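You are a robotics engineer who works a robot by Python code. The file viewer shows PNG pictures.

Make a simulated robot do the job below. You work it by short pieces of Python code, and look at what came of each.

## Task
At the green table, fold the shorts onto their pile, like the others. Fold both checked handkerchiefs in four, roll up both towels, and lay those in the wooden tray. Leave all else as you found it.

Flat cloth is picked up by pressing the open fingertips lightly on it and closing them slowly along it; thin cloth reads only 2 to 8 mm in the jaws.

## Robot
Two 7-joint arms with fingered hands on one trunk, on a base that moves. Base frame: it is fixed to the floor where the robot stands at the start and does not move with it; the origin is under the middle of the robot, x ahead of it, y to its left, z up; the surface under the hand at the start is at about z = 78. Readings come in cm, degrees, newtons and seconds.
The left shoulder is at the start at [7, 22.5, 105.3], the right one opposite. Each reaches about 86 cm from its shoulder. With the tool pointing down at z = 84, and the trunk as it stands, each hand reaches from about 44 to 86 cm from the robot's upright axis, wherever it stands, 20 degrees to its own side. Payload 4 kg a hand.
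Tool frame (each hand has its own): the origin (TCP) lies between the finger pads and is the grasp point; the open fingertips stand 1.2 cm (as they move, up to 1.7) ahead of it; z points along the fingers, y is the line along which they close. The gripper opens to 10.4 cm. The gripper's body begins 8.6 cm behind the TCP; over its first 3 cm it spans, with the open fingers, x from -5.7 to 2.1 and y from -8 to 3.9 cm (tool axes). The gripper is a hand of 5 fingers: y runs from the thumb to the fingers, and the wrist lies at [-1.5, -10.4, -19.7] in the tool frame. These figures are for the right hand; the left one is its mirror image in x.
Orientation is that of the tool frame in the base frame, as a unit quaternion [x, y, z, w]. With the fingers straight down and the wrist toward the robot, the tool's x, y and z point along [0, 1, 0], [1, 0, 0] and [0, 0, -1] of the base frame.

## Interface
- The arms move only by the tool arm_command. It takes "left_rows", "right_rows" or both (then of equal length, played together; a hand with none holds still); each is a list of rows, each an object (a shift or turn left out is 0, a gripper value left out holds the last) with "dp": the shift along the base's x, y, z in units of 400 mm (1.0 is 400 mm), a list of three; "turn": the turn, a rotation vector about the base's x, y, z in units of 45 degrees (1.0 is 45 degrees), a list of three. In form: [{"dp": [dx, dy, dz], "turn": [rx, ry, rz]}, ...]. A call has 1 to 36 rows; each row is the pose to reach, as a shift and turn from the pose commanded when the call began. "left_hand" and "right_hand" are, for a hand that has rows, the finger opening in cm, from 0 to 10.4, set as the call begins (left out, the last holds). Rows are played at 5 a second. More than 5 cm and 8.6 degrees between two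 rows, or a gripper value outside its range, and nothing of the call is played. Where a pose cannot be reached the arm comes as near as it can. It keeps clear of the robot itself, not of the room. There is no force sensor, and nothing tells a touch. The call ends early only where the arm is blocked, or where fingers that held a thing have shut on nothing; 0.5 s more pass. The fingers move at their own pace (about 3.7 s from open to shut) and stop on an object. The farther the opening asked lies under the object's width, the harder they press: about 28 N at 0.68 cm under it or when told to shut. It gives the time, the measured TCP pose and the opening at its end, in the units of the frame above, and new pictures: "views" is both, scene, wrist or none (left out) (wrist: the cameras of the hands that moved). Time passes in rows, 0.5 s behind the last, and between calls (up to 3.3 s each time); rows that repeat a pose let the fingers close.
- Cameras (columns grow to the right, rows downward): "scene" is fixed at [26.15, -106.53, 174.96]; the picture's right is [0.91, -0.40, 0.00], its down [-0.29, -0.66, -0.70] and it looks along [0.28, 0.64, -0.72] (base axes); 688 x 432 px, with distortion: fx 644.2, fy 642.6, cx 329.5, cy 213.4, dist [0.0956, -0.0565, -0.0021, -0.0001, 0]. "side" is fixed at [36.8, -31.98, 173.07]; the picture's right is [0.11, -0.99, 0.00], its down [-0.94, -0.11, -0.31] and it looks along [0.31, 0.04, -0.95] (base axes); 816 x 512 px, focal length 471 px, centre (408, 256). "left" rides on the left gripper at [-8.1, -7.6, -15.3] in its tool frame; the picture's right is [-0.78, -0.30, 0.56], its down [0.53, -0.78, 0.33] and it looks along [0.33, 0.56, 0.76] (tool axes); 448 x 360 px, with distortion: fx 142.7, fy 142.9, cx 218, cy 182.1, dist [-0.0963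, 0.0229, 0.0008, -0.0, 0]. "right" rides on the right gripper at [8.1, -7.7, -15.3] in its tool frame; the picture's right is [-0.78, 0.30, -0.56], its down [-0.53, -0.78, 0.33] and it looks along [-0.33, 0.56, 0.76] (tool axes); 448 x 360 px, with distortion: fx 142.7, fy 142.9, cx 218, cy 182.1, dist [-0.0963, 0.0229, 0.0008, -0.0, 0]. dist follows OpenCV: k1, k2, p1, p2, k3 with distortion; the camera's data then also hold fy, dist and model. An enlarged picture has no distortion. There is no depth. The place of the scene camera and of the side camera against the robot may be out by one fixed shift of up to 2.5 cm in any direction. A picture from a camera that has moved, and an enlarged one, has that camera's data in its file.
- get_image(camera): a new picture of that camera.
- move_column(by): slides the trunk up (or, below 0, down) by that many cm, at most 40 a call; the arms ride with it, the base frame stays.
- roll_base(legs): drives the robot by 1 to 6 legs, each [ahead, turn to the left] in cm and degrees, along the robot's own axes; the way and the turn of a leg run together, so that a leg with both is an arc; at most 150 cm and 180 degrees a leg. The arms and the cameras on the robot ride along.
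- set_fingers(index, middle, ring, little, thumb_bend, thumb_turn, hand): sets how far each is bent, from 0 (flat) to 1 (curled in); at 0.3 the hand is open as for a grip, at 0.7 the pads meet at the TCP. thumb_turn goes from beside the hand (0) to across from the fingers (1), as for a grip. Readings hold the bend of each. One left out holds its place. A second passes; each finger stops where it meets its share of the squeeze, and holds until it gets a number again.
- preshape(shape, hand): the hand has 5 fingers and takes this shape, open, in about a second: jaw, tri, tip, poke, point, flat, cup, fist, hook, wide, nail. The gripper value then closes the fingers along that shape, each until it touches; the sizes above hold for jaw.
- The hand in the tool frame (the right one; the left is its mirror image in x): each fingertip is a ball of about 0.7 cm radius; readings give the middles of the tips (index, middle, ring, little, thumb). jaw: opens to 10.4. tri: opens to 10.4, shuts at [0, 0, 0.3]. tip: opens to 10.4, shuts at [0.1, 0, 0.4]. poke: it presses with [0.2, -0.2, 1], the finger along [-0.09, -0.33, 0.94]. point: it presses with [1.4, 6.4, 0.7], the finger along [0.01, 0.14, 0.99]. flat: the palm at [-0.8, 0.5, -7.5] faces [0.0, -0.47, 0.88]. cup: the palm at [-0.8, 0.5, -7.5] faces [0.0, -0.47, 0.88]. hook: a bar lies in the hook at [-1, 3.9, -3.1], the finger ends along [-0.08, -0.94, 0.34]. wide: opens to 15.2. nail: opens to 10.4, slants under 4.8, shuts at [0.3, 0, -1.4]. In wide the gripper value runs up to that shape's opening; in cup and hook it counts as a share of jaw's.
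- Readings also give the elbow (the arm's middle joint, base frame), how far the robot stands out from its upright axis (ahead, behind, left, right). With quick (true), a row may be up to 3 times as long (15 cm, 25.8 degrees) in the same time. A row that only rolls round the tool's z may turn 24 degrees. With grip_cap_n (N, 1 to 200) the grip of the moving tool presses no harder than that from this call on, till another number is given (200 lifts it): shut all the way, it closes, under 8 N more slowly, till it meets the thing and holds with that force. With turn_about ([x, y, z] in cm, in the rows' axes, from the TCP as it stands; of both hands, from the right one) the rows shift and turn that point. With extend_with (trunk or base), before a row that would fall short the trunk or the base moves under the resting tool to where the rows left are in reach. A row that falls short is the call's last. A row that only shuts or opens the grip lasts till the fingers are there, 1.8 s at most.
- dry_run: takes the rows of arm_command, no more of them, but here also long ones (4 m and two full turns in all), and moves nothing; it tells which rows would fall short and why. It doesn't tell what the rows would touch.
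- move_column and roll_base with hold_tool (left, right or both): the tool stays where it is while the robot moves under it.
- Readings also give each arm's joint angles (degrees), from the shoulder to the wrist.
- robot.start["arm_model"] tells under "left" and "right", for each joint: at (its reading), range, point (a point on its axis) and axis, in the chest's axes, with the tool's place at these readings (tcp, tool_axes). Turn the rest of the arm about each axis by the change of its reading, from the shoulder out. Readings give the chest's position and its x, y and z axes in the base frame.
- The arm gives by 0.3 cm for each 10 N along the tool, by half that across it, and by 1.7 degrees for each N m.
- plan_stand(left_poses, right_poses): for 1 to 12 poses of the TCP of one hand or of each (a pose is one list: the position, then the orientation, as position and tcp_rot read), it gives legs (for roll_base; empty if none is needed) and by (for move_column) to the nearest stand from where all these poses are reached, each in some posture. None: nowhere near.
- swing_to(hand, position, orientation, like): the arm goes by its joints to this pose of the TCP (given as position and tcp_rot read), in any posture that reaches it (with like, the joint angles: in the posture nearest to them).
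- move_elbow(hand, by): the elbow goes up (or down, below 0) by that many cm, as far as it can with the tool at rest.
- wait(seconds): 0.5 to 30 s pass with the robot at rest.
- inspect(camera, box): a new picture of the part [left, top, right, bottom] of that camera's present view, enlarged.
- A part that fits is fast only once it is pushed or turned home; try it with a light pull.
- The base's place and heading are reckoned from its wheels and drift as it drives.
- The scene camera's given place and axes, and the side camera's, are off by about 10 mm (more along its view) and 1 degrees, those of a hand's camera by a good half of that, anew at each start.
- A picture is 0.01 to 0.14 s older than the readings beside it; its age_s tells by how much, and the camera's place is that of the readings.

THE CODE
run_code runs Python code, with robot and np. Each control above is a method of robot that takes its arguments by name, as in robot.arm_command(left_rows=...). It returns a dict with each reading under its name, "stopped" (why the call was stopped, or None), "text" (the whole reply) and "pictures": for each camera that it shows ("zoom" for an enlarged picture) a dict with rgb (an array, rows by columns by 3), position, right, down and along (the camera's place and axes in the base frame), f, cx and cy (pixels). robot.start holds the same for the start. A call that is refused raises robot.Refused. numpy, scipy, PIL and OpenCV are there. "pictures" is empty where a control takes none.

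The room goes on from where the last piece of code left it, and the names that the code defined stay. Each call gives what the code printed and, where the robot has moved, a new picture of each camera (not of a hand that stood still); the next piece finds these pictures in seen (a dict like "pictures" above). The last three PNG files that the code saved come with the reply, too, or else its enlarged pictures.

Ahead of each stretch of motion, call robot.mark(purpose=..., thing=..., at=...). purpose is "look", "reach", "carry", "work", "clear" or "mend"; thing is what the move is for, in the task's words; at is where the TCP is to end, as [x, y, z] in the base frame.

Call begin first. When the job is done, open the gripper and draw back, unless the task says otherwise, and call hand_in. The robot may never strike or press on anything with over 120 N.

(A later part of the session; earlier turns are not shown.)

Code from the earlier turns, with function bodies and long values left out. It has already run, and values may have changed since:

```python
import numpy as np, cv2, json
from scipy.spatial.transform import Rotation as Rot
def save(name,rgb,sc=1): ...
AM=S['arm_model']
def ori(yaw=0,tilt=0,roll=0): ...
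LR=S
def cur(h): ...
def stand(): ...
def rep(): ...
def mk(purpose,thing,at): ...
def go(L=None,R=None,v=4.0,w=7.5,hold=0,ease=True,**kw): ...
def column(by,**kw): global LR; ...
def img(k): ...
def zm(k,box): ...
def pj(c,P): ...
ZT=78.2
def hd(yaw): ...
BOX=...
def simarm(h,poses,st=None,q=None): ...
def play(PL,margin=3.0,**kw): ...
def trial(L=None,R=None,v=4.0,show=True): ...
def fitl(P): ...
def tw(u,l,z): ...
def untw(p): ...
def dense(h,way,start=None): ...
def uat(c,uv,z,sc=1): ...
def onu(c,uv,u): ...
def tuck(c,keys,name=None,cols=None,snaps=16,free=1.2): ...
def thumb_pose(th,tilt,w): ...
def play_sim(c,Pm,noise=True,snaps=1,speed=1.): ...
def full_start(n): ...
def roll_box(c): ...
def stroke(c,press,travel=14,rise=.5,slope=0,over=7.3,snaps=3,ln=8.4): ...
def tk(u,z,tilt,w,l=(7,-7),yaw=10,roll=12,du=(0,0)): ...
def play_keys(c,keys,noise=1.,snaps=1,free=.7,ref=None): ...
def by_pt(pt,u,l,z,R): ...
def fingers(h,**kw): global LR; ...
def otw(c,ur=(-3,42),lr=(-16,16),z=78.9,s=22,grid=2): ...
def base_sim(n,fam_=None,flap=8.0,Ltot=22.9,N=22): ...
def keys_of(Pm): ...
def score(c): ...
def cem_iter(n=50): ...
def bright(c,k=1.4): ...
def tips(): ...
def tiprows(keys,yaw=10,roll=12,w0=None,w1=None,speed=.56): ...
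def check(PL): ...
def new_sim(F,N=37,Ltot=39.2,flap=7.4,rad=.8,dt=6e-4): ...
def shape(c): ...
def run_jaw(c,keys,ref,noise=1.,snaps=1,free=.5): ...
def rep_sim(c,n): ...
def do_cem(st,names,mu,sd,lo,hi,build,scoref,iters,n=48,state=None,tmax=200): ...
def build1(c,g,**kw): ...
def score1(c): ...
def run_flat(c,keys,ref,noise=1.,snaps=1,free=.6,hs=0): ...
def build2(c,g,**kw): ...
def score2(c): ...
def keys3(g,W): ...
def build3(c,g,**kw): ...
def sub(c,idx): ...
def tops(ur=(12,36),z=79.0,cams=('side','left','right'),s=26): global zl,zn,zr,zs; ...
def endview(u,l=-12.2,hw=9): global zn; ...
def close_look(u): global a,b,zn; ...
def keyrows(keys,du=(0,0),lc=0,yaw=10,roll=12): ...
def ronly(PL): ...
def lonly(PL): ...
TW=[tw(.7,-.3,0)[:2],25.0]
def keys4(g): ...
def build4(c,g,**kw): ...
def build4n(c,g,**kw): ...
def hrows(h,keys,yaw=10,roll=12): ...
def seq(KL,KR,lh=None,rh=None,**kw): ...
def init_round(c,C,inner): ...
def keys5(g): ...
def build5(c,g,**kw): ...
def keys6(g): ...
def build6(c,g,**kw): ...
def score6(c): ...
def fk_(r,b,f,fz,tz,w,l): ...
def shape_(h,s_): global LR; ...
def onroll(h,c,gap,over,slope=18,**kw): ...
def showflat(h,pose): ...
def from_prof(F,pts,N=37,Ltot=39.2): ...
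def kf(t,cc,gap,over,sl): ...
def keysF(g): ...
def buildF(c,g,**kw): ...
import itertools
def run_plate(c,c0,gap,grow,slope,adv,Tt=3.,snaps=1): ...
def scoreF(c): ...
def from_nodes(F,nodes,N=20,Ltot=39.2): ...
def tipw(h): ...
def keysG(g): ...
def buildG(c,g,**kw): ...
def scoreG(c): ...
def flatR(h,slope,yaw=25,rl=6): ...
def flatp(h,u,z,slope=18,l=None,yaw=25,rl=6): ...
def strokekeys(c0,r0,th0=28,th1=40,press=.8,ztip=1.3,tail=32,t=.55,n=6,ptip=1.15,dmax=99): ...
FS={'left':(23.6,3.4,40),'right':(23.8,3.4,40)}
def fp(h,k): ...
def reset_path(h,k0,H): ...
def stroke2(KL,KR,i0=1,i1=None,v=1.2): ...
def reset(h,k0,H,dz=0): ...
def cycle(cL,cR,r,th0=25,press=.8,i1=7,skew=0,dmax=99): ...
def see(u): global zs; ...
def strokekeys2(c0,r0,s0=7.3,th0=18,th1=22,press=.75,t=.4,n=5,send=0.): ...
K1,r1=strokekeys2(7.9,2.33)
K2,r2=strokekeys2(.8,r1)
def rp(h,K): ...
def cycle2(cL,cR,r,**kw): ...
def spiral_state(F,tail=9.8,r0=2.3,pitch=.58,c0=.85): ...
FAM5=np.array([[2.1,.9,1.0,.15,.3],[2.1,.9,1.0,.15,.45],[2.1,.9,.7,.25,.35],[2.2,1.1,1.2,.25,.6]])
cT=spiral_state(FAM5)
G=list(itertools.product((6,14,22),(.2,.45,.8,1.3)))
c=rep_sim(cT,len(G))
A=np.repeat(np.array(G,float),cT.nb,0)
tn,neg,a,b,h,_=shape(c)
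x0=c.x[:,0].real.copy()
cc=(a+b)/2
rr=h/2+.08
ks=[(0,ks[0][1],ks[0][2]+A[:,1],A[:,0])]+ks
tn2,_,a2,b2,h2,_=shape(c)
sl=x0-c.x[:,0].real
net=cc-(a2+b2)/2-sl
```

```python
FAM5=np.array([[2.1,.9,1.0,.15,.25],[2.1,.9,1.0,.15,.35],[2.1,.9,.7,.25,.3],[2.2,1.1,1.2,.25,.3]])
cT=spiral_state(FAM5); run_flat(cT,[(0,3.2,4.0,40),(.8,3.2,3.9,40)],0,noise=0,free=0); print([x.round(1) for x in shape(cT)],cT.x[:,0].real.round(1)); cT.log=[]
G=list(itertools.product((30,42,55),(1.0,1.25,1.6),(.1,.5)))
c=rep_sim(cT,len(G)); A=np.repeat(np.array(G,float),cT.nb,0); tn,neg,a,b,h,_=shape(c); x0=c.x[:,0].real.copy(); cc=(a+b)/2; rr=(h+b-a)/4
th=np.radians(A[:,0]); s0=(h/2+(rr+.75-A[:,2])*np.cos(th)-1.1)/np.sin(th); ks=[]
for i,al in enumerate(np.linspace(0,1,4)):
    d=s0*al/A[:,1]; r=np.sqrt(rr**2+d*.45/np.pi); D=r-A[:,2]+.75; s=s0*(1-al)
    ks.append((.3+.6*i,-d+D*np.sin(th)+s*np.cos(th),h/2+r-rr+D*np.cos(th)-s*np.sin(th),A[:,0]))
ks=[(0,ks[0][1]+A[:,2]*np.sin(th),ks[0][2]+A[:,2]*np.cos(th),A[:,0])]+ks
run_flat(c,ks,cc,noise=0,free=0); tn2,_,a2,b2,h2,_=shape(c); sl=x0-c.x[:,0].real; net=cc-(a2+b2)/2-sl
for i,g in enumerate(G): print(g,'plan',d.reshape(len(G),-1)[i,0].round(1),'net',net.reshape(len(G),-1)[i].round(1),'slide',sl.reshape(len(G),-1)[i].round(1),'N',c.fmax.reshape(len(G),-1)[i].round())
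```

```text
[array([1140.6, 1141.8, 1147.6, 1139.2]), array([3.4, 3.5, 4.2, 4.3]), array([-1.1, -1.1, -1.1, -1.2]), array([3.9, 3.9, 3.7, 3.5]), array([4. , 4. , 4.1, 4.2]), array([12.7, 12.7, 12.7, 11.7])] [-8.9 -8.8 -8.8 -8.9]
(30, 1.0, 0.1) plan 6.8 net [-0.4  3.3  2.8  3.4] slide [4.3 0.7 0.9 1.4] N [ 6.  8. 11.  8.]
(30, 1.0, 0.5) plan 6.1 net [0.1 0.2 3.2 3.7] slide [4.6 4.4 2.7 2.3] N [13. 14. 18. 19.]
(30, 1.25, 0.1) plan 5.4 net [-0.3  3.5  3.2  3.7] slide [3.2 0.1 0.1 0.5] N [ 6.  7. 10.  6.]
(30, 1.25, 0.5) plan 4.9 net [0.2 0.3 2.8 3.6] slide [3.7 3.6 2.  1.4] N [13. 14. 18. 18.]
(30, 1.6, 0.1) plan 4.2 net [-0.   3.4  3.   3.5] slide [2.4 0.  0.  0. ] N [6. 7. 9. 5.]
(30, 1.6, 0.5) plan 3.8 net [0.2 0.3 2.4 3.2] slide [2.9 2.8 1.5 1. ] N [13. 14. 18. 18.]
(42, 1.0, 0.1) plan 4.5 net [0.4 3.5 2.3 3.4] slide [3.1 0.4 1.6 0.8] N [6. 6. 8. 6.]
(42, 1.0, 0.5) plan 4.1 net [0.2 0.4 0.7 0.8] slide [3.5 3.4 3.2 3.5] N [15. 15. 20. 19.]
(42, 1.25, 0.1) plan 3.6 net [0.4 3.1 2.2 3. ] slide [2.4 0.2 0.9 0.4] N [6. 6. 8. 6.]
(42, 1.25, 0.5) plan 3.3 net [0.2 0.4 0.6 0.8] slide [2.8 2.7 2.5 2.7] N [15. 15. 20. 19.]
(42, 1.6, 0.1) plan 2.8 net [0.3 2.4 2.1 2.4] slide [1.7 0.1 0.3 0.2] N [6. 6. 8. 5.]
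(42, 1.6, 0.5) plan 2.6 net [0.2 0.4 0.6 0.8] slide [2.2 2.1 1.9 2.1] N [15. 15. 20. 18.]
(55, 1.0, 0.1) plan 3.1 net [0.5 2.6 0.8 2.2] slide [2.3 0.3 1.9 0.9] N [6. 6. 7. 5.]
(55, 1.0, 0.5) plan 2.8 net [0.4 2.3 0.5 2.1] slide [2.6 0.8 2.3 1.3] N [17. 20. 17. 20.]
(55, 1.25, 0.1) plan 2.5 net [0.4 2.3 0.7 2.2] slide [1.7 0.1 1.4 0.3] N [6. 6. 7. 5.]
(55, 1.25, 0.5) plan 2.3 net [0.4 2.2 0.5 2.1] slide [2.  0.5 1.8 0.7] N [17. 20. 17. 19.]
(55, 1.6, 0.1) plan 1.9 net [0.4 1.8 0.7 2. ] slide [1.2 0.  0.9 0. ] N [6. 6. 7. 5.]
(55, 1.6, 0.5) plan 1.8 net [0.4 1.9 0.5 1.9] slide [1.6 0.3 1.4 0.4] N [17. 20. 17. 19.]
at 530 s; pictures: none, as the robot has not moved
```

```python
def gt(h,c,zc,tilt,l=None,yaw=10,rl=13):
    "jaw across the roll, by the middle between thumb and finger tips; turned about the roll's axis"
    sg=1 if h=='right' else -1; l=-sg*6.6 if l is None else l
    R=Rot.from_rotvec(-hd(TW[1]+90)*np.radians(tilt)).as_matrix()@ori(TW[1]+sg*yaw,0,sg*rl)
    return (tw(c,l,ZT+zc)-R@np.array([0,-.05,.33]),R)
def jawtips(h,pose,w):
    sg=1 if h=='right' else -1; p,R=pose
    J=np.array([[.6,.7+w/2,.42],[-1.1,.7+w/2,.41],[-2.8,.8+w/2,0],[-4.2,1+w/2-.1,-1.2],[0,-.8-w/2,.29],[8.1,-7.7,-15.3],[-1.5,-10.4,-19.7]])*[sg,1,1]
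    return ' '.join('%s(%.1f,%.1f,%.1f)'%(n,*(untw(p+R@q)-[0,0,ZT])) for n,q in zip(['i','m','r','l','th','cam','wr'],J))
c0=.9
for t,z,w,du in ((-40,3.44,6.4,.37),(-41,2.55,3.5,.1),(35,3.05,3.5,0)): print(jawtips('right',gt('right',c0+du,z,t),w))
def gtpath(h): return [(cur(h)[0]+[0,0,4],cur(h)[1]),gt(h,c0,9,-10),gt(h,c0+.4,6,-40),gt(h,c0+.37,3.44,-40),gt(h,c0,3,0),gt(h,c0,3.05,35)]
trial(gtpath('left'),gtpath('right'),v=3)
st=stand()
for dz in (0,10,18):
    s2=st.copy(); s2[3]+=dz
    for h in ('left','right'):
        q=None
        out=[]
        W=gtpath(h); 
        for k in (3,5):
            q,el,w=simarm(h,dense(h,[cur(h)]*3+W[:k+1]),st=s2); out.append((q.round(),el.round(),w))
        print(dz,h,out)
```

```text
i(4.2,-5.3,1.0) m(4.2,-7.0,0.6) r(4.5,-8.7,0.3) l(5.3,-10.2,0.7) th(-1.7,-7.3,6.0) cam(5.9,-3.6,21.8) wr(6.6,-14.3,24.0)
i(2.8,-5.6,1.0) m(2.8,-7.2,0.6) r(3.1,-8.9,0.3) l(3.9,-10.5,0.7) th(-0.8,-7.0,4.2) cam(5.9,-3.6,20.9) wr(6.7,-14.3,23.0)
i(2.8,-5.6,4.4) m(3.3,-7.2,4.3) r(3.6,-8.9,4.5) l(3.4,-10.5,5.5) th(-1.1,-7.0,1.7) cam(-15.7,-3.6,12.3) wr(-17.6,-14.3,13.5)
22 rows: every row is in reach
    left [  64.   45. -105.  130.  -21.  -71.  102.] [32. 48. 99.] (np.float64(4.1), 'elbow/wallL', 2)
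    right [  66.   44. -108.  131.  -21.  -75.  104.] [ 72. -31. 100.] (np.float64(8.5), 'wrist/green', 21)
0 left [(array([ 82.,  33., -93.,  89.,  96., -72.,  53.]), array([ 41.,  46., 106.]), (np.float64(4.2), 'elbow/wallL', 8)), (array([  63.,   45., -105.,  130.,  -21.,  -70.,  101.]), array([32., 48., 99.]), (np.float64(4.2), 'elbow/wallL', 8))]
0 right [(array([ 82.,  35., -94.,  91.,  96., -70.,  56.]), array([ 75., -25., 107.]), (np.float64(9.2), 'cam/green', 5)), (array([  65.,   44., -108.,  131.,  -21.,  -75.,  104.]), array([ 72., -31., 100.]), (np.float64(8.5), 'wrist/green', 34))]
10 left [(array([  75.,   29., -101.,   82.,   94.,  -61.,   49.]), array([ 42.,  44., 113.]), (np.float64(4.5), 'wrist/pile', 0)), (array([  51.,   41., -106.,  115.,  -36.,  -64.,  110.]), array([ 31.,  46., 104.]), (np.float64(4.4), 'wrist/pile', 33))]
10 right [(array([  76.,   31., -102.,   84.,   94.,  -59.,   52.]), array([ 75., -23., 113.]), (np.float64(9.2), 'cam/green', 5)), (array([  53.,   40., -109.,  116.,  -35.,  -69.,  112.]), array([ 70., -31., 104.]), (np.float64(8.5), 'wrist/green', 34))]
18 left [(array([  70.,   24., -108.,   71.,   97.,  -51.,   42.]), array([ 43.,  42., 118.]), (np.float64(4.5), 'wrist/pile', 0)), (array([  43.,   36., -105.,  100.,  -46.,  -60.,  118.]), array([ 31.,  43., 108.]), (np.float64(4.4), 'wrist/pile', 33))]
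18 right [(array([  71.,   25., -109.,   73.,   97.,  -50.,   45.]), array([ 74., -20., 118.]), (np.float64(9.2), 'cam/green', 5)), (array([  45.,   36., -109.,  101.,  -44.,  -65.,  120.]), array([ 68., -29., 108.]), (np.float64(8.5), 'wrist/green', 34))]
at 530 s; pictures: scene, side
```

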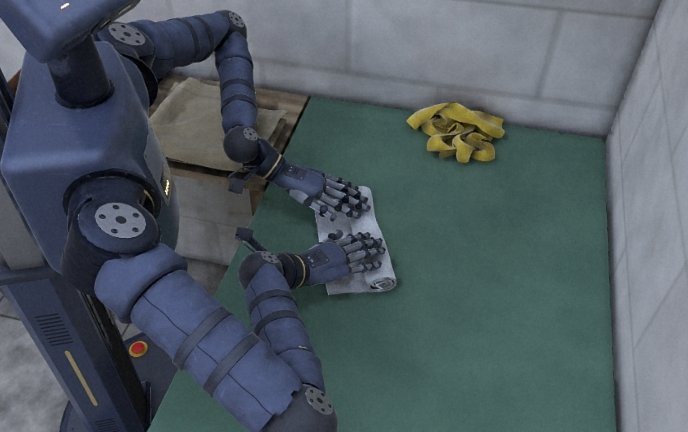

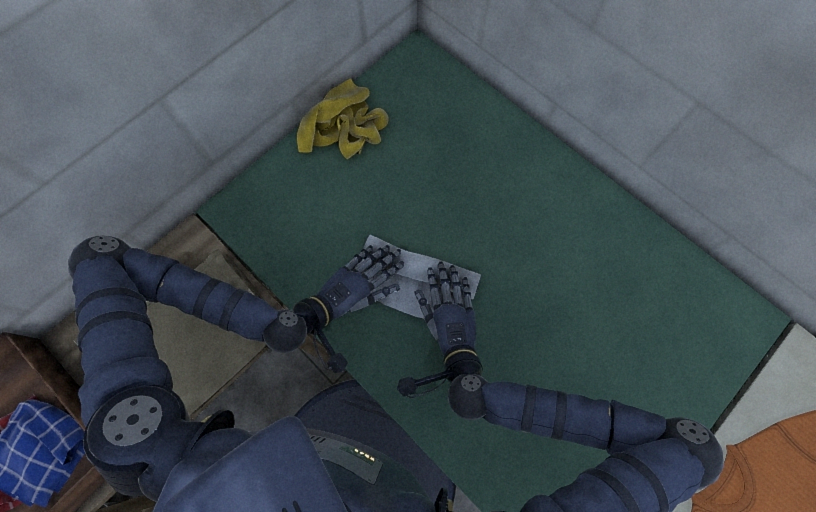

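```python
def gt(h,c,zc,tilt,l=None,yaw=4,rl=15):
    "jaw across the roll, by the middle between thumb and finger tips; turned about the roll's axis"
    sg=1 if h=='right' else -1; l=-sg*6.7 if l is None else l
    R=Rot.from_rotvec(-hd(TW[1]+90)*np.radians(tilt)).as_matrix()@ori(TW[1]+sg*yaw,0,sg*rl)
    return (tw(c,l,ZT+zc)-R@np.array([0,-.05,.33]),R)
print(jawtips('right',gt('right',1.35,3.7,-40),6.4)); print(jawtips('right',gt('right',1.05,2.8,-41),3.5))
def tojaw(h,c):
    p,R=cur(h); k=h[0].upper()
    go(**{k:[(p+[0,0,2.5],R),gt(h,c-3,8,0)]},v=[1.5,3])
    shape_(h,'jaw')
    go(**{k:[gt(h,c+.3,7.5,-25),gt(h,c+.6,5.2,-40),gt(h,c+.45,3.7,-40)]},v=[2.5,1.5,.9],**{h[0]+'h':6.4})
mk('reach','white towel roll',gt('right',1.35,3.7,-40)[0])
tojaw('right',.9)
rep(); print(tipw('right')); see(1)
```

```text
i(4.4,-5.8,1.2) m(4.2,-7.5,0.8) r(4.3,-9.2,0.7) l(5.0,-10.9,1.1) th(-1.6,-7.0,6.3) cam(6.4,-3.5,21.9) wr(6.0,-14.0,24.6)
i(2.9,-5.9,1.2) m(2.7,-7.6,0.8) r(2.9,-9.3,0.7) l(3.6,-11.0,1.1) th(-0.8,-6.9,4.5) cam(6.4,-3.5,21.0) wr(6.0,-14.0,23.6)
left [58.3  19.28 77.55] ytr [-0.3 18.2 -3.5] err [ 0.07 -0.08  0.01] w 0.0 q [  63.   51. -107.  138.   -7.  -63.   89.] elb [ 29.  49. 100.]
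right [72.67 10.41 82.06] ytr [ 18.4 -41.5  14.1] err [-0.01  0.09 -0.05] w 6.48 q [ 79.  35. -88.  93.  91. -75.  64.] elb [ 75. -25. 105.]
stand [ 26.18  -4.69  26.25 110.62] t 534.8 stopped: None
[[  4.46  -5.75   1.26]
 [  4.27  -7.44   0.8 ]
 [  4.33  -8.97   0.73]
 [  5.14 -10.82   1.13]
 [ -1.56  -6.91   6.25]]
at 535 s; pictures: scene, right, side, pr.png, top.png
```

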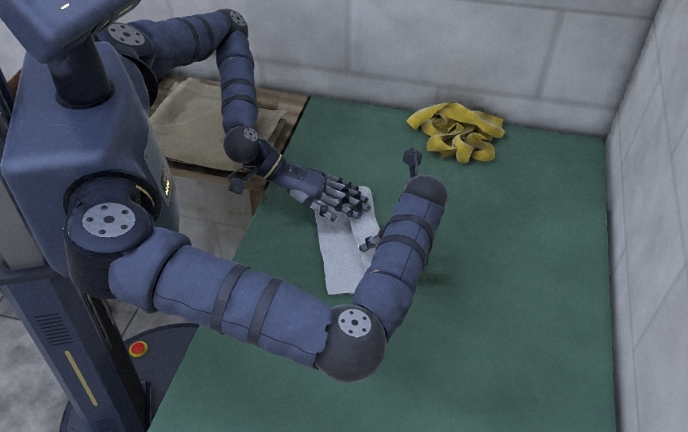

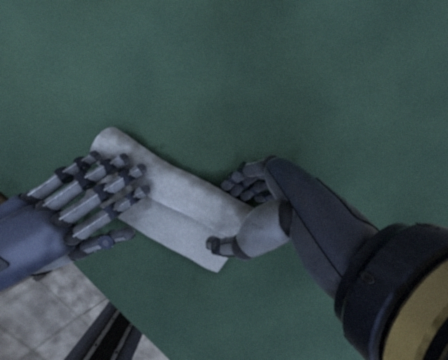

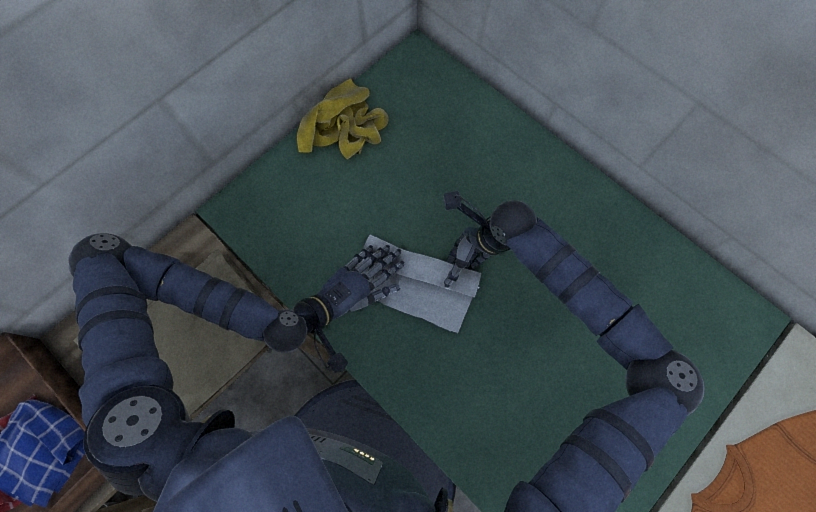

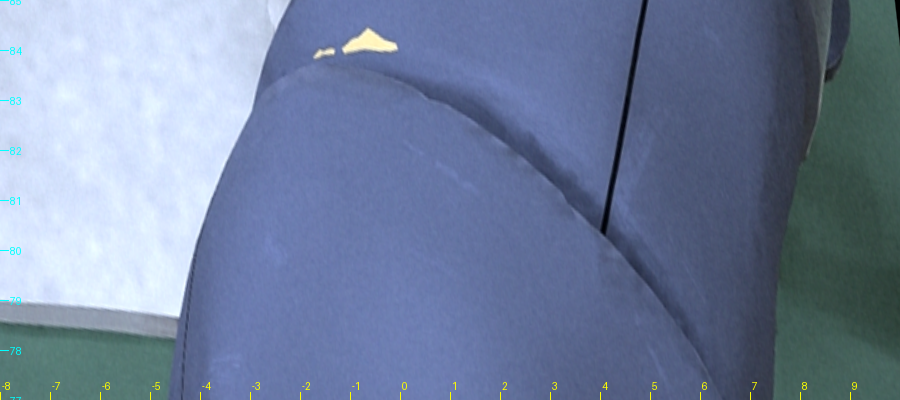

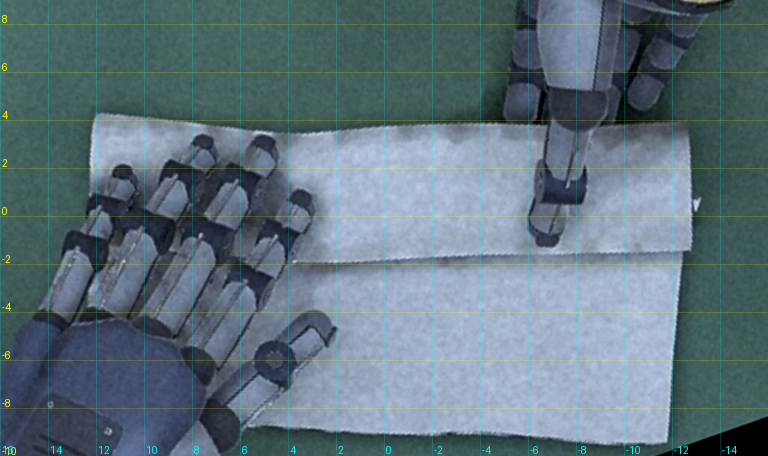

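```python
tojaw('left',.8)
def both_gt(c,zc,t,dl=0): return gt('left',c+dl,zc,t),gt('right',c,zc,t)
def gt_turn(c,dl=0,t1=36,z1=3.1,w=3.4):
    a,b=both_gt(c+.15,2.8,-41,dl); PL={h:[(cur(h)[0]+(q[0]-cur(h)[0])*f_,q[1]) for f_ in (.1,.35,.6,.85,1,1)] for h,q in (('left',a),('right',b))}
    play(PL,lh=w,rh=w,grip_cap_n=8); print('w',LR['left_opening'] if 'left_opening' in LR else [k for k in LR if 'open' in k],LR.get('right_opening'))
    ks=[both_gt(c+.2,2.75,-15,dl),both_gt(c+.4,2.85,12,dl),both_gt(c+.7,z1,t1,dl)]
    go(L=[k[0] for k in ks],R=[k[1] for k in ks],v=2,w=7)
zs=zm('side',[345,135,555,335]); save('a.png',otw(zs,ur=(-10,9),z=80,s=24),1)
mk('work','roll up the white towel',gt('right',1.6,3.1,36)[0])
gt_turn(.9,dl=-.1)
rep(); print(tipw('right')); see(1)
```

```text
w [] None
left [66.56 22.23 82.01] ytr [ 12.6  36.7 -10.2] err [-0.17 -0.29  0.42] w 3.46 q [  58.   45. -100.  130.  -25.  -72.  105.] elb [31. 48. 98.]
right [72.26 10.37 81.95] ytr [37.5 36.9 10.1] err [-0.28  0.1   0.36] w 3.17 q [  60.   44. -103.  130.  -25.  -75.  107.] elb [ 71. -32.  98.]
stand [ 26.05  -4.75  26.25 110.66] t 548.2 stopped: None
[[  3.24  -5.78   4.92]
 [  3.66  -7.37   4.7 ]
 [  3.73  -8.95   4.85]
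 [  3.66 -10.82   5.52]
 [ -0.44  -6.64   2.12]]
at 548 s; pictures: scene, right, left, side, a.png, pr.png, top.png
```

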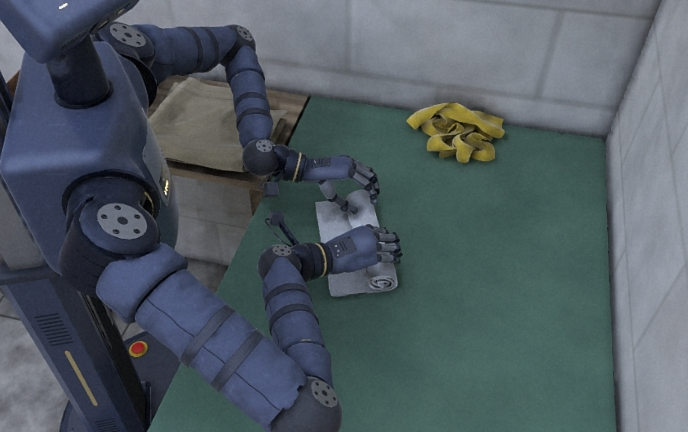

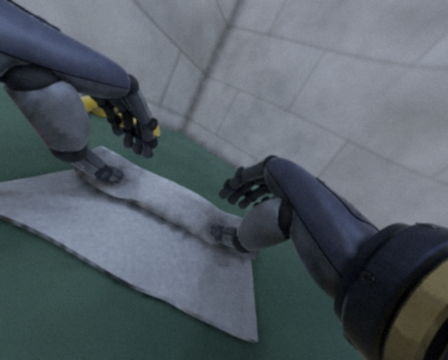

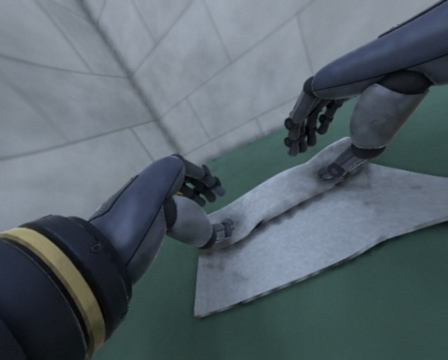

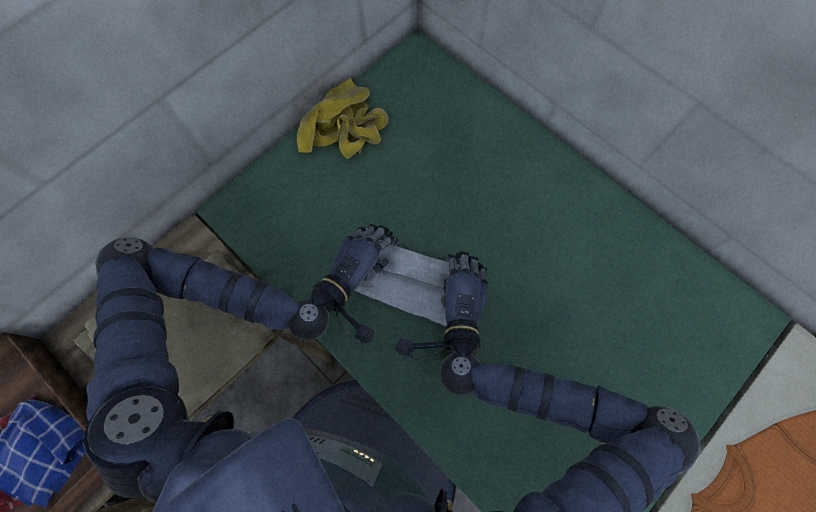

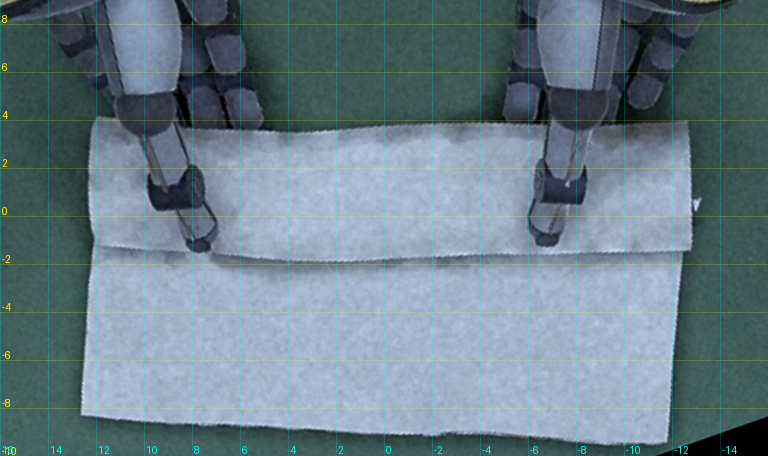

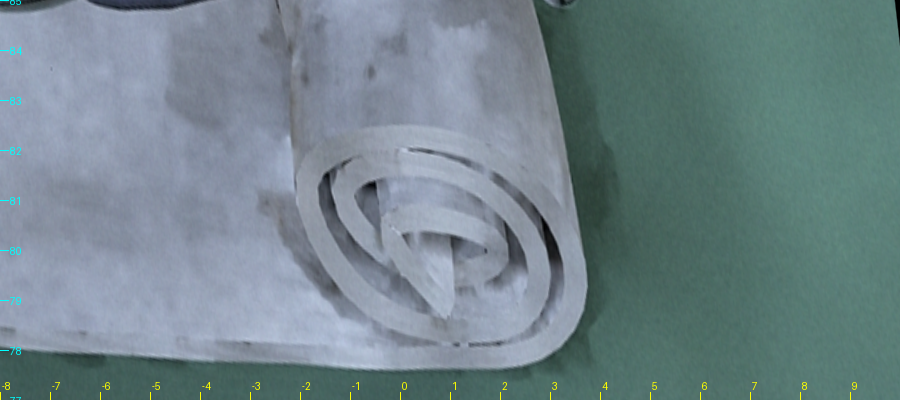

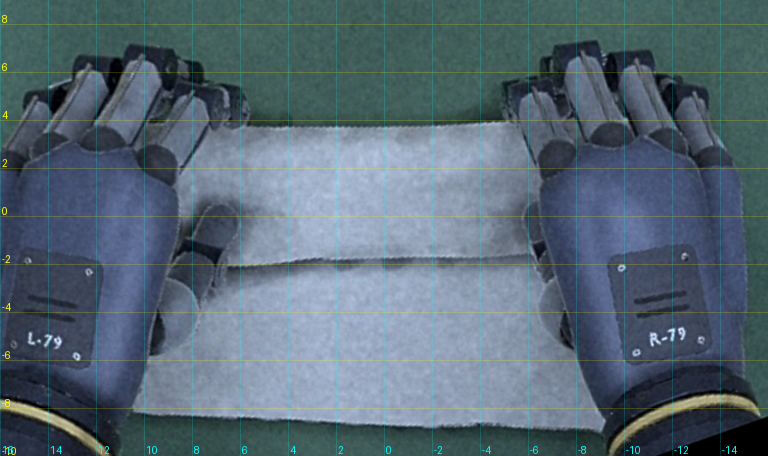

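```python
def gt_back(c,dl=0,first=(.5,5.2,20)):
    ks=[both_gt(c+first[0],first[1],first[2],dl),both_gt(c+.4,5.0,-10,dl),both_gt(c+.6,4.6,-35,dl),both_gt(c+.55,3.85,-42,dl)]
    go(L=[k[0] for k in ks],R=[k[1] for k in ks],v=[1.2,2,2,1],w=7.5,lh=6.4,rh=6.4)
def gt_close(c,dl=0,zc=2.35):
    a,b=both_gt(c+.35,zc,-42,dl); PL={h:[(cur(h)[0]+(q[0]-cur(h)[0])*f_,q[1]) for f_ in (0,.08,.2,.33,.46,.59,.72,.85,.95,1)] for h,q in (('left',a),('right',b))}
    play(PL,lh=0,rh=0,grip_cap_n=10)
mk('mend','white towel roll',gt('right',1.4,3.85,-42)[0])
gt_back(.9,-.1)
zs=zm('side',[345,135,555,335]); save('a.png',otw(zs,ur=(-10,9),z=80,s=24),1)
gt_close(.9,-.1)
rep(); print(tipw('right')); zs=zm('side',[345,135,555,335]); save('top.png',otw(zs,ur=(-10,9),z=80,s=24),1)
```

```text
left [66.76 22.46 80.79] ytr [ 32.5 -43.3 -13.8] err [-0.01 -0.08  0.04] w 0.0 q [ 78.  32. -90.  89.  92. -75.  61.] elb [ 41.  45. 105.]
right [72.65 10.42 80.86] ytr [ 17.6 -43.3  13.7] err [0.05 0.14 0.11] w 0.0 q [ 79.  34. -90.  91.  93. -74.  63.] elb [ 75. -24. 105.]
stand [ 26.16  -4.69  26.25 110.65] t 556.5 stopped: None
[[  1.66  -6.07   2.28]
 [  1.21  -7.59   2.24]
 [  1.09  -9.33   2.12]
 [  2.02 -11.17   2.43]
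 [  1.01  -6.65   2.61]]
at 557 s; pictures: scene, right, left, side, a.png, top.png
```

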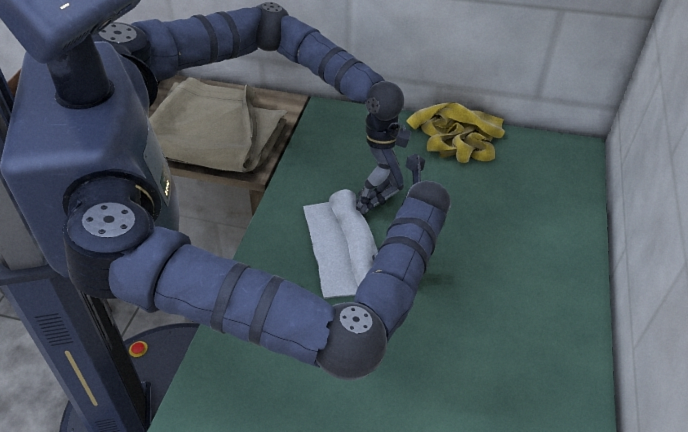

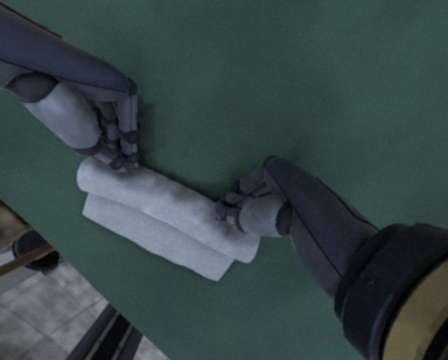

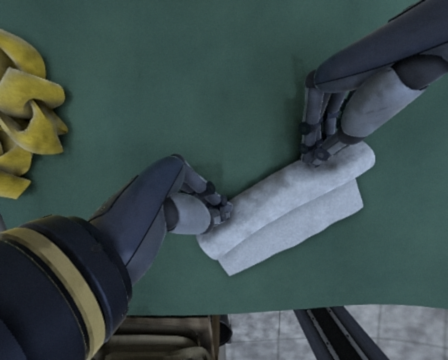

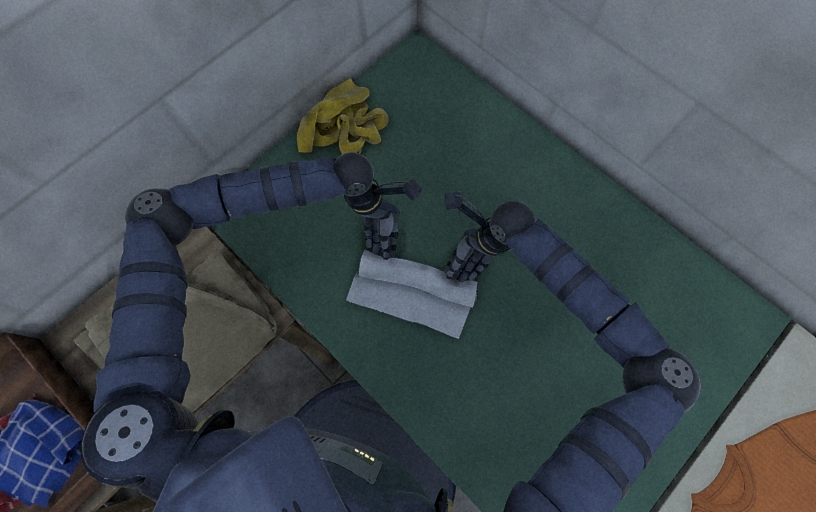

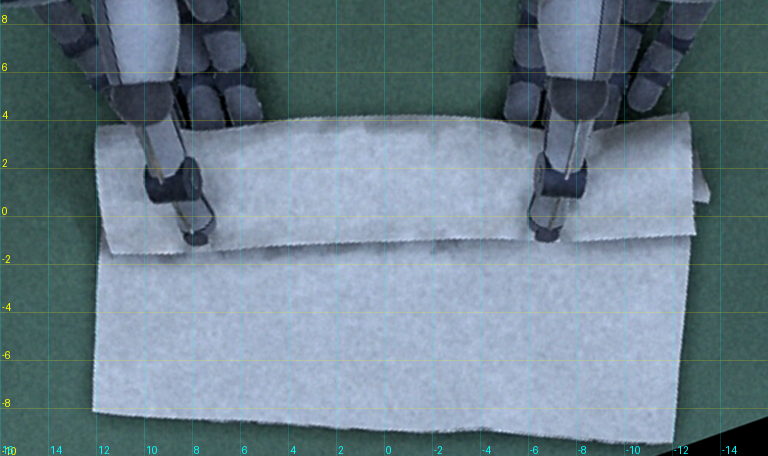

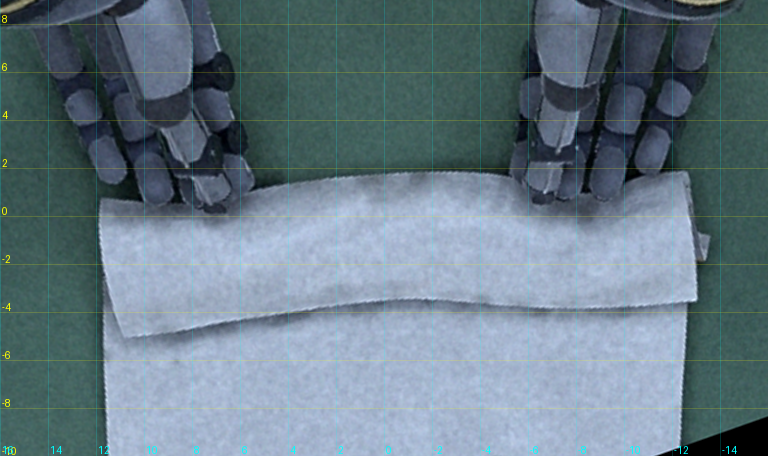

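```python
zs=zm('side',[325,185,515,375]); save('top.png',otw(zs,ur=(-16,6),z=78.7,s=24),1)
zl=img('left'); uv=pj(zl,tw(-2,12,80.5)); print(uv); a=zm('left',[int(uv[0]-50),int(uv[1]-45),int(uv[0]+50),int(uv[1]+45)])
zr=img('right'); uv=pj(zr,tw(-2,-12,80.5)); b=zm('right',[int(uv[0]-50),int(uv[1]-45),int(uv[0]+50),int(uv[1]+45)])
save('a.png',np.hstack([bright(a,1.3),bright(b,1.3)]),1.6)
c=img('scene'); uv=pj(c,tw(-3,0,80)); z1=zm('scene',[int(uv[0]-65),int(uv[1]-65),int(uv[0]+65),int(uv[1]+65)]); save('b.png',bright(z1,1.3),1.5)
```

```text
[199.49 245.72]
at 557 s; pictures: top.png, a.png, b.png
```

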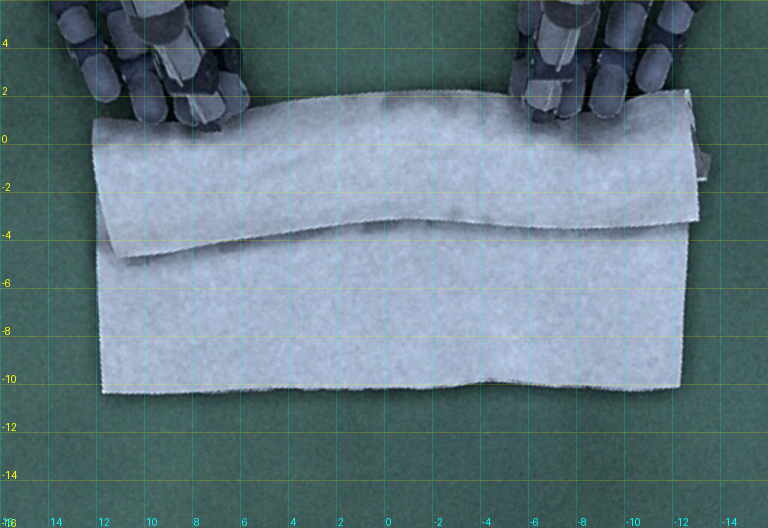

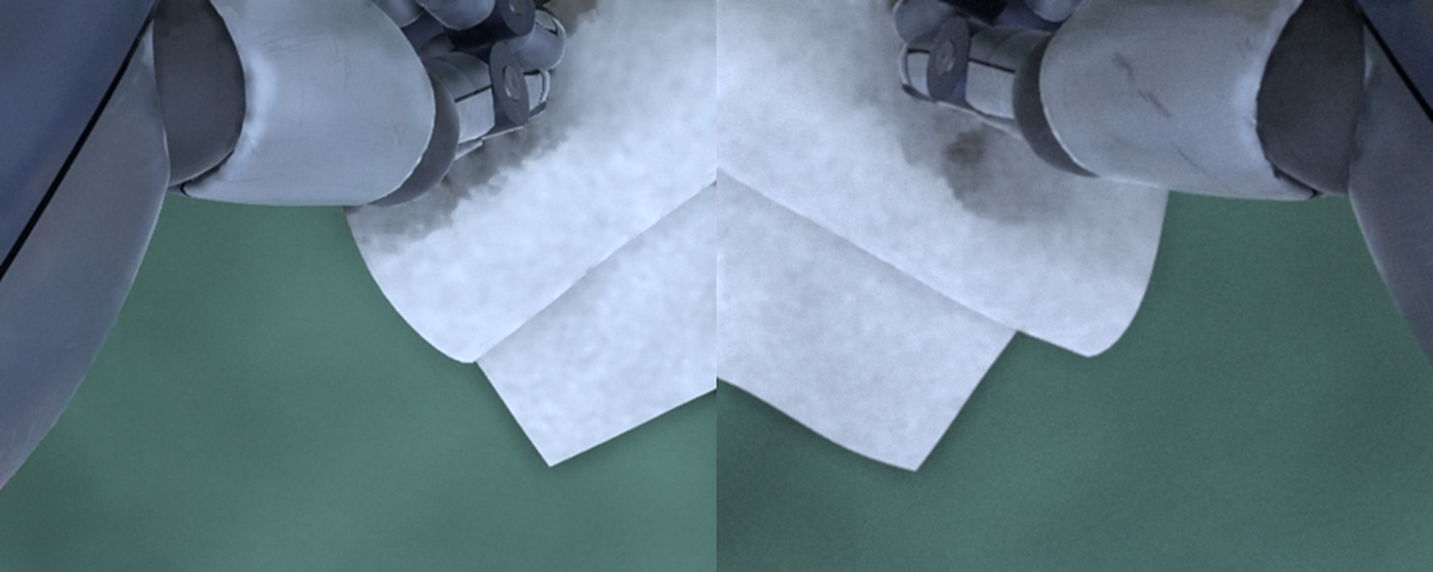

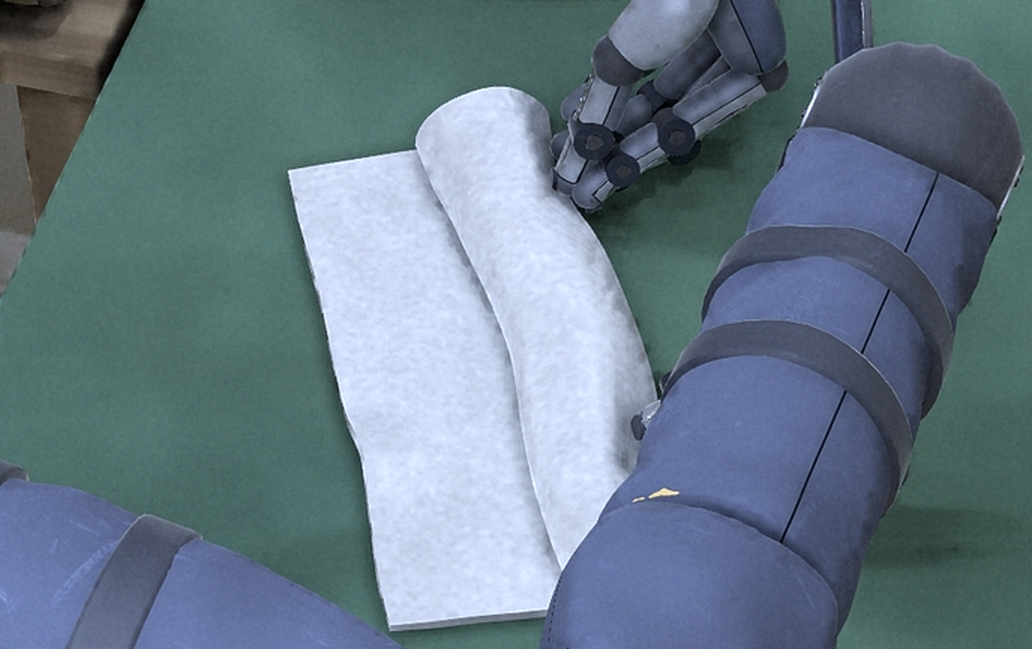

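```python
def thp(h,u,z,tilt,w,l=None,yaw=4,rl=15):
    "jaw by its thumb tip"
    p,R=gt(h,0,0,tilt,l,yaw,rl); sg=1 if h=='right' else -1; l=-sg*6.7 if l is None else l
    return (tw(u,l,ZT+z)-R@np.array([0,-.78-w/2,.27]),R)
def fip(h,u,z,tilt,w,l=None,yaw=4,rl=15):
    "jaw by its fingertips"
    p,R=gt(h,0,0,tilt,l,yaw,rl); sg=1 if h=='right' else -1; l=-sg*6.7 if l is None else l
    return (tw(u,l,ZT+z)-R@np.array([0,.72+w/2,.5]),R)
def pinroll(c0,ut,ph1,ph0=95,a=2.55,b=2.3,zt=.95):
    ph=np.linspace(ph0,ph1,60); pr=np.interp(ph,[10,95],[.75,.3]); c=c0-2.45*.95*np.radians(ph0-ph)
    fu=c+(a+.72-pr)*np.sin(np.radians(ph)); fz=b+(b+.72-pr)*np.cos(np.radians(ph))
    return np.hypot(fu-ut,fz-zt)-1.5,np.degrees(np.arctan2(fz-zt,fu-ut)),c
def pinrows(h,c0,ut,ph1,n=None,**kw):
    w,t,c=pinroll(c0,ut,ph1,**kw); ws=np.maximum(w[0]-.56*np.arange(1,(n or int(np.ceil((w[0]-w[-1])/.56)))+1),w[-1])
    return [thp(h,ut,.95,np.interp(x,w[::-1],t[::-1]),x) for x in ws],w,t,c
rows,w,t,c=pinrows('right',-.9,-9.2,18); print(w[[0,-1]],t[[0,-1]],c[-1],len(rows))
rows2,w2,t2,c2=pinrows('right',-4.2,-9.6,33); print(w2[[0,-1]],t2[[0,-1]],c2[-1],len(rows2))
def pth(h): return [fip(h,2.8,3,-42,5),fip(h,2.8,3,-20,9.8),thp(h,-9.2,.95,6,9.8),thp(h,-9.2,.95,t[-1],w[-1]),thp(h,-9.6,.95,t2[-1],w2[-1])]
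trial(pth('left'),pth('right'),v=3)
s2=stand().copy(); s2[3]+=12
for h in ('left','right'):
    q,el,ww=simarm(h,dense(h,[cur(h)]*3+pth(h)),st=s2); print(q.round(),el.round(),ww)
print(jawtips('left',pth('left')[-1],w2[-1]))
```

```text
[9.81 5.44] [ 5.65 30.76] -4.0279354521929385 8
[6.93 3.97] [ 7.58 37.84] -6.7185973770904175 6
13 rows: every row is in reach
    left [  55.   43. -114.  139.  -39.  -87.  107.] [31. 47. 96.] (np.float64(2.3), 'fore/pile', 12)
    right [  58.   41. -117.  139.  -38.  -93.  109.] [ 71. -30.  96.] (np.float64(6.5), 'wrist/green', 12)
[  37.   41. -107.  118.  -54.  -75.  116.] [ 27.  43. 101.] (np.float64(4.3), 'fore/pile', 23)
[  39.   40. -111.  118.  -52.  -81.  117.] [ 66. -32. 101.] (np.float64(6.5), 'wrist/green', 23)
i(-5.3,5.7,4.3) m(-5.0,7.3,4.0) r(-4.8,9.1,4.1) l(-5.1,10.7,4.9) th(-9.6,6.7,0.9) cam(-24.2,3.3,11.3) wr(-26.8,13.8,11.5)
at 557 s; pictures: scene, side
```

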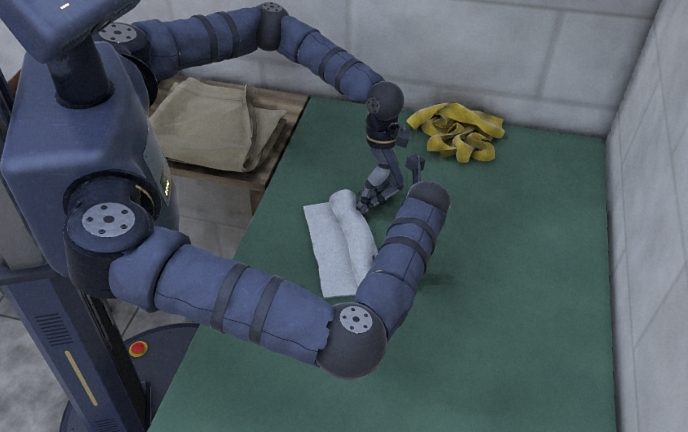

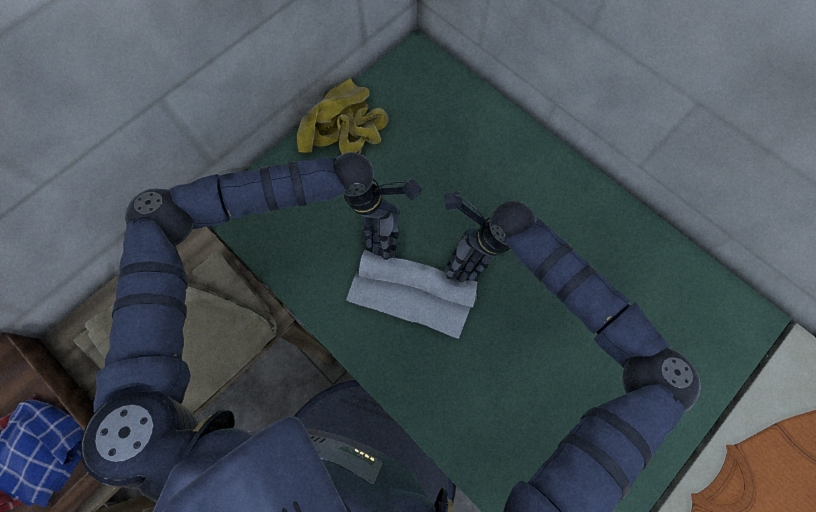

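```python
mk('reach','white towel roll',thp('right',-9.2,.95,6,9.8)[0])
column(12,hold_tool='both'); rep()
C0={'left':-1.4,'right':-.9}; UT={'left':-9.6,'right':-9.2}
PL={}
for h in ('left','right'):
    w,t,c=pinroll(C0[h],UT[h],18); rows=[]; fu=UT[h]+(w[0]+1.5)*np.cos(np.radians(t[0])); fz=.95+(w[0]+1.5)*np.sin(np.radians(t[0]))
    for r in range(1,22):
        ww=min(.56*r,9.75); tt=np.interp(r,[0,9,12,19,21],[-42,-42,-33,t[0]-3,t[0]])
        rows.append(fip(h,np.interp(r,[0,3,16,21],[1.7,3.0,2.9,fu]),np.interp(r,[0,3,15,21],[1.9,3,2.8,fz]),tt,ww))
    PL[h]=rows
check(PL); play(PL,lh=9.75,rh=9.75,grip_cap_n=20)
rep(); print(tipw('left'),tipw('right'))
def see2(u):
    global zs
    endview(u); zs=zm('side',[325,185,515,375]); save('top.png',otw(zs,ur=(-16,6),z=79.5,s=24),1)
see2(-3)
```

```text
left [66.79 22.42 80.75] ytr [ 32.5 -43.3 -13.8] err [0. 0. 0.] w 0.0 q [ 68.  28. -94.  79.  87. -64.  54.] elb [ 41.  43. 111.]
right [72.61 10.42 80.84] ytr [ 17.7 -43.5  13.7] err [0. 0. 0.] w 0.0 q [ 68.  29. -95.  80.  87. -63.  57.] elb [ 73. -23. 112.]
stand [ 26.14  -4.7   26.25 122.69] t 558.8 stopped: None
left step 0.9 cm 5.1 deg [  54.   43. -101.  119.    2.  -60.  103.] [ 31.  47. 107.] (np.float64(6.7), 'elbow/wallL', 16)
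right step 0.8 cm 5.1 deg [  55.   43. -102.  119.    1.  -62.  106.] [ 70. -32. 108.] (np.float64(14.6), 'wrist/green', 20)
left [61.68 20.65 80.22] ytr [ 19.3   5.7 -14.5] err [0.02 0.02 0.03] w 9.47 q [  53.   44. -100.  119.    2.  -60.  102.] elb [ 31.  47. 107.]
right [68.19  7.66 80.13] ytr [30.4  5.8 14.5] err [-0.02 -0.09 -0.07] w 9.65 q [  54.   43. -101.  120.    1.  -62.  105.] elb [ 70. -32. 108.]
stand [ 26.18  -4.68  26.25 122.71] t 563.4 stopped: None
[[ 1.45  6.16  2.29]
 [ 1.6   7.76  1.86]
 [ 1.86  9.38  1.89]
 [ 1.55 11.35  2.99]
 [-9.6   7.56  1.27]] [[  1.83  -6.23   2.22]
 [  2.14  -7.86   1.89]
 [  2.27  -9.58   1.76]
 [  2.13 -11.5    3.17]
 [ -9.16  -7.52   1.08]]
at 563 s; pictures: scene, right, left, side, pr.png, top.png
```

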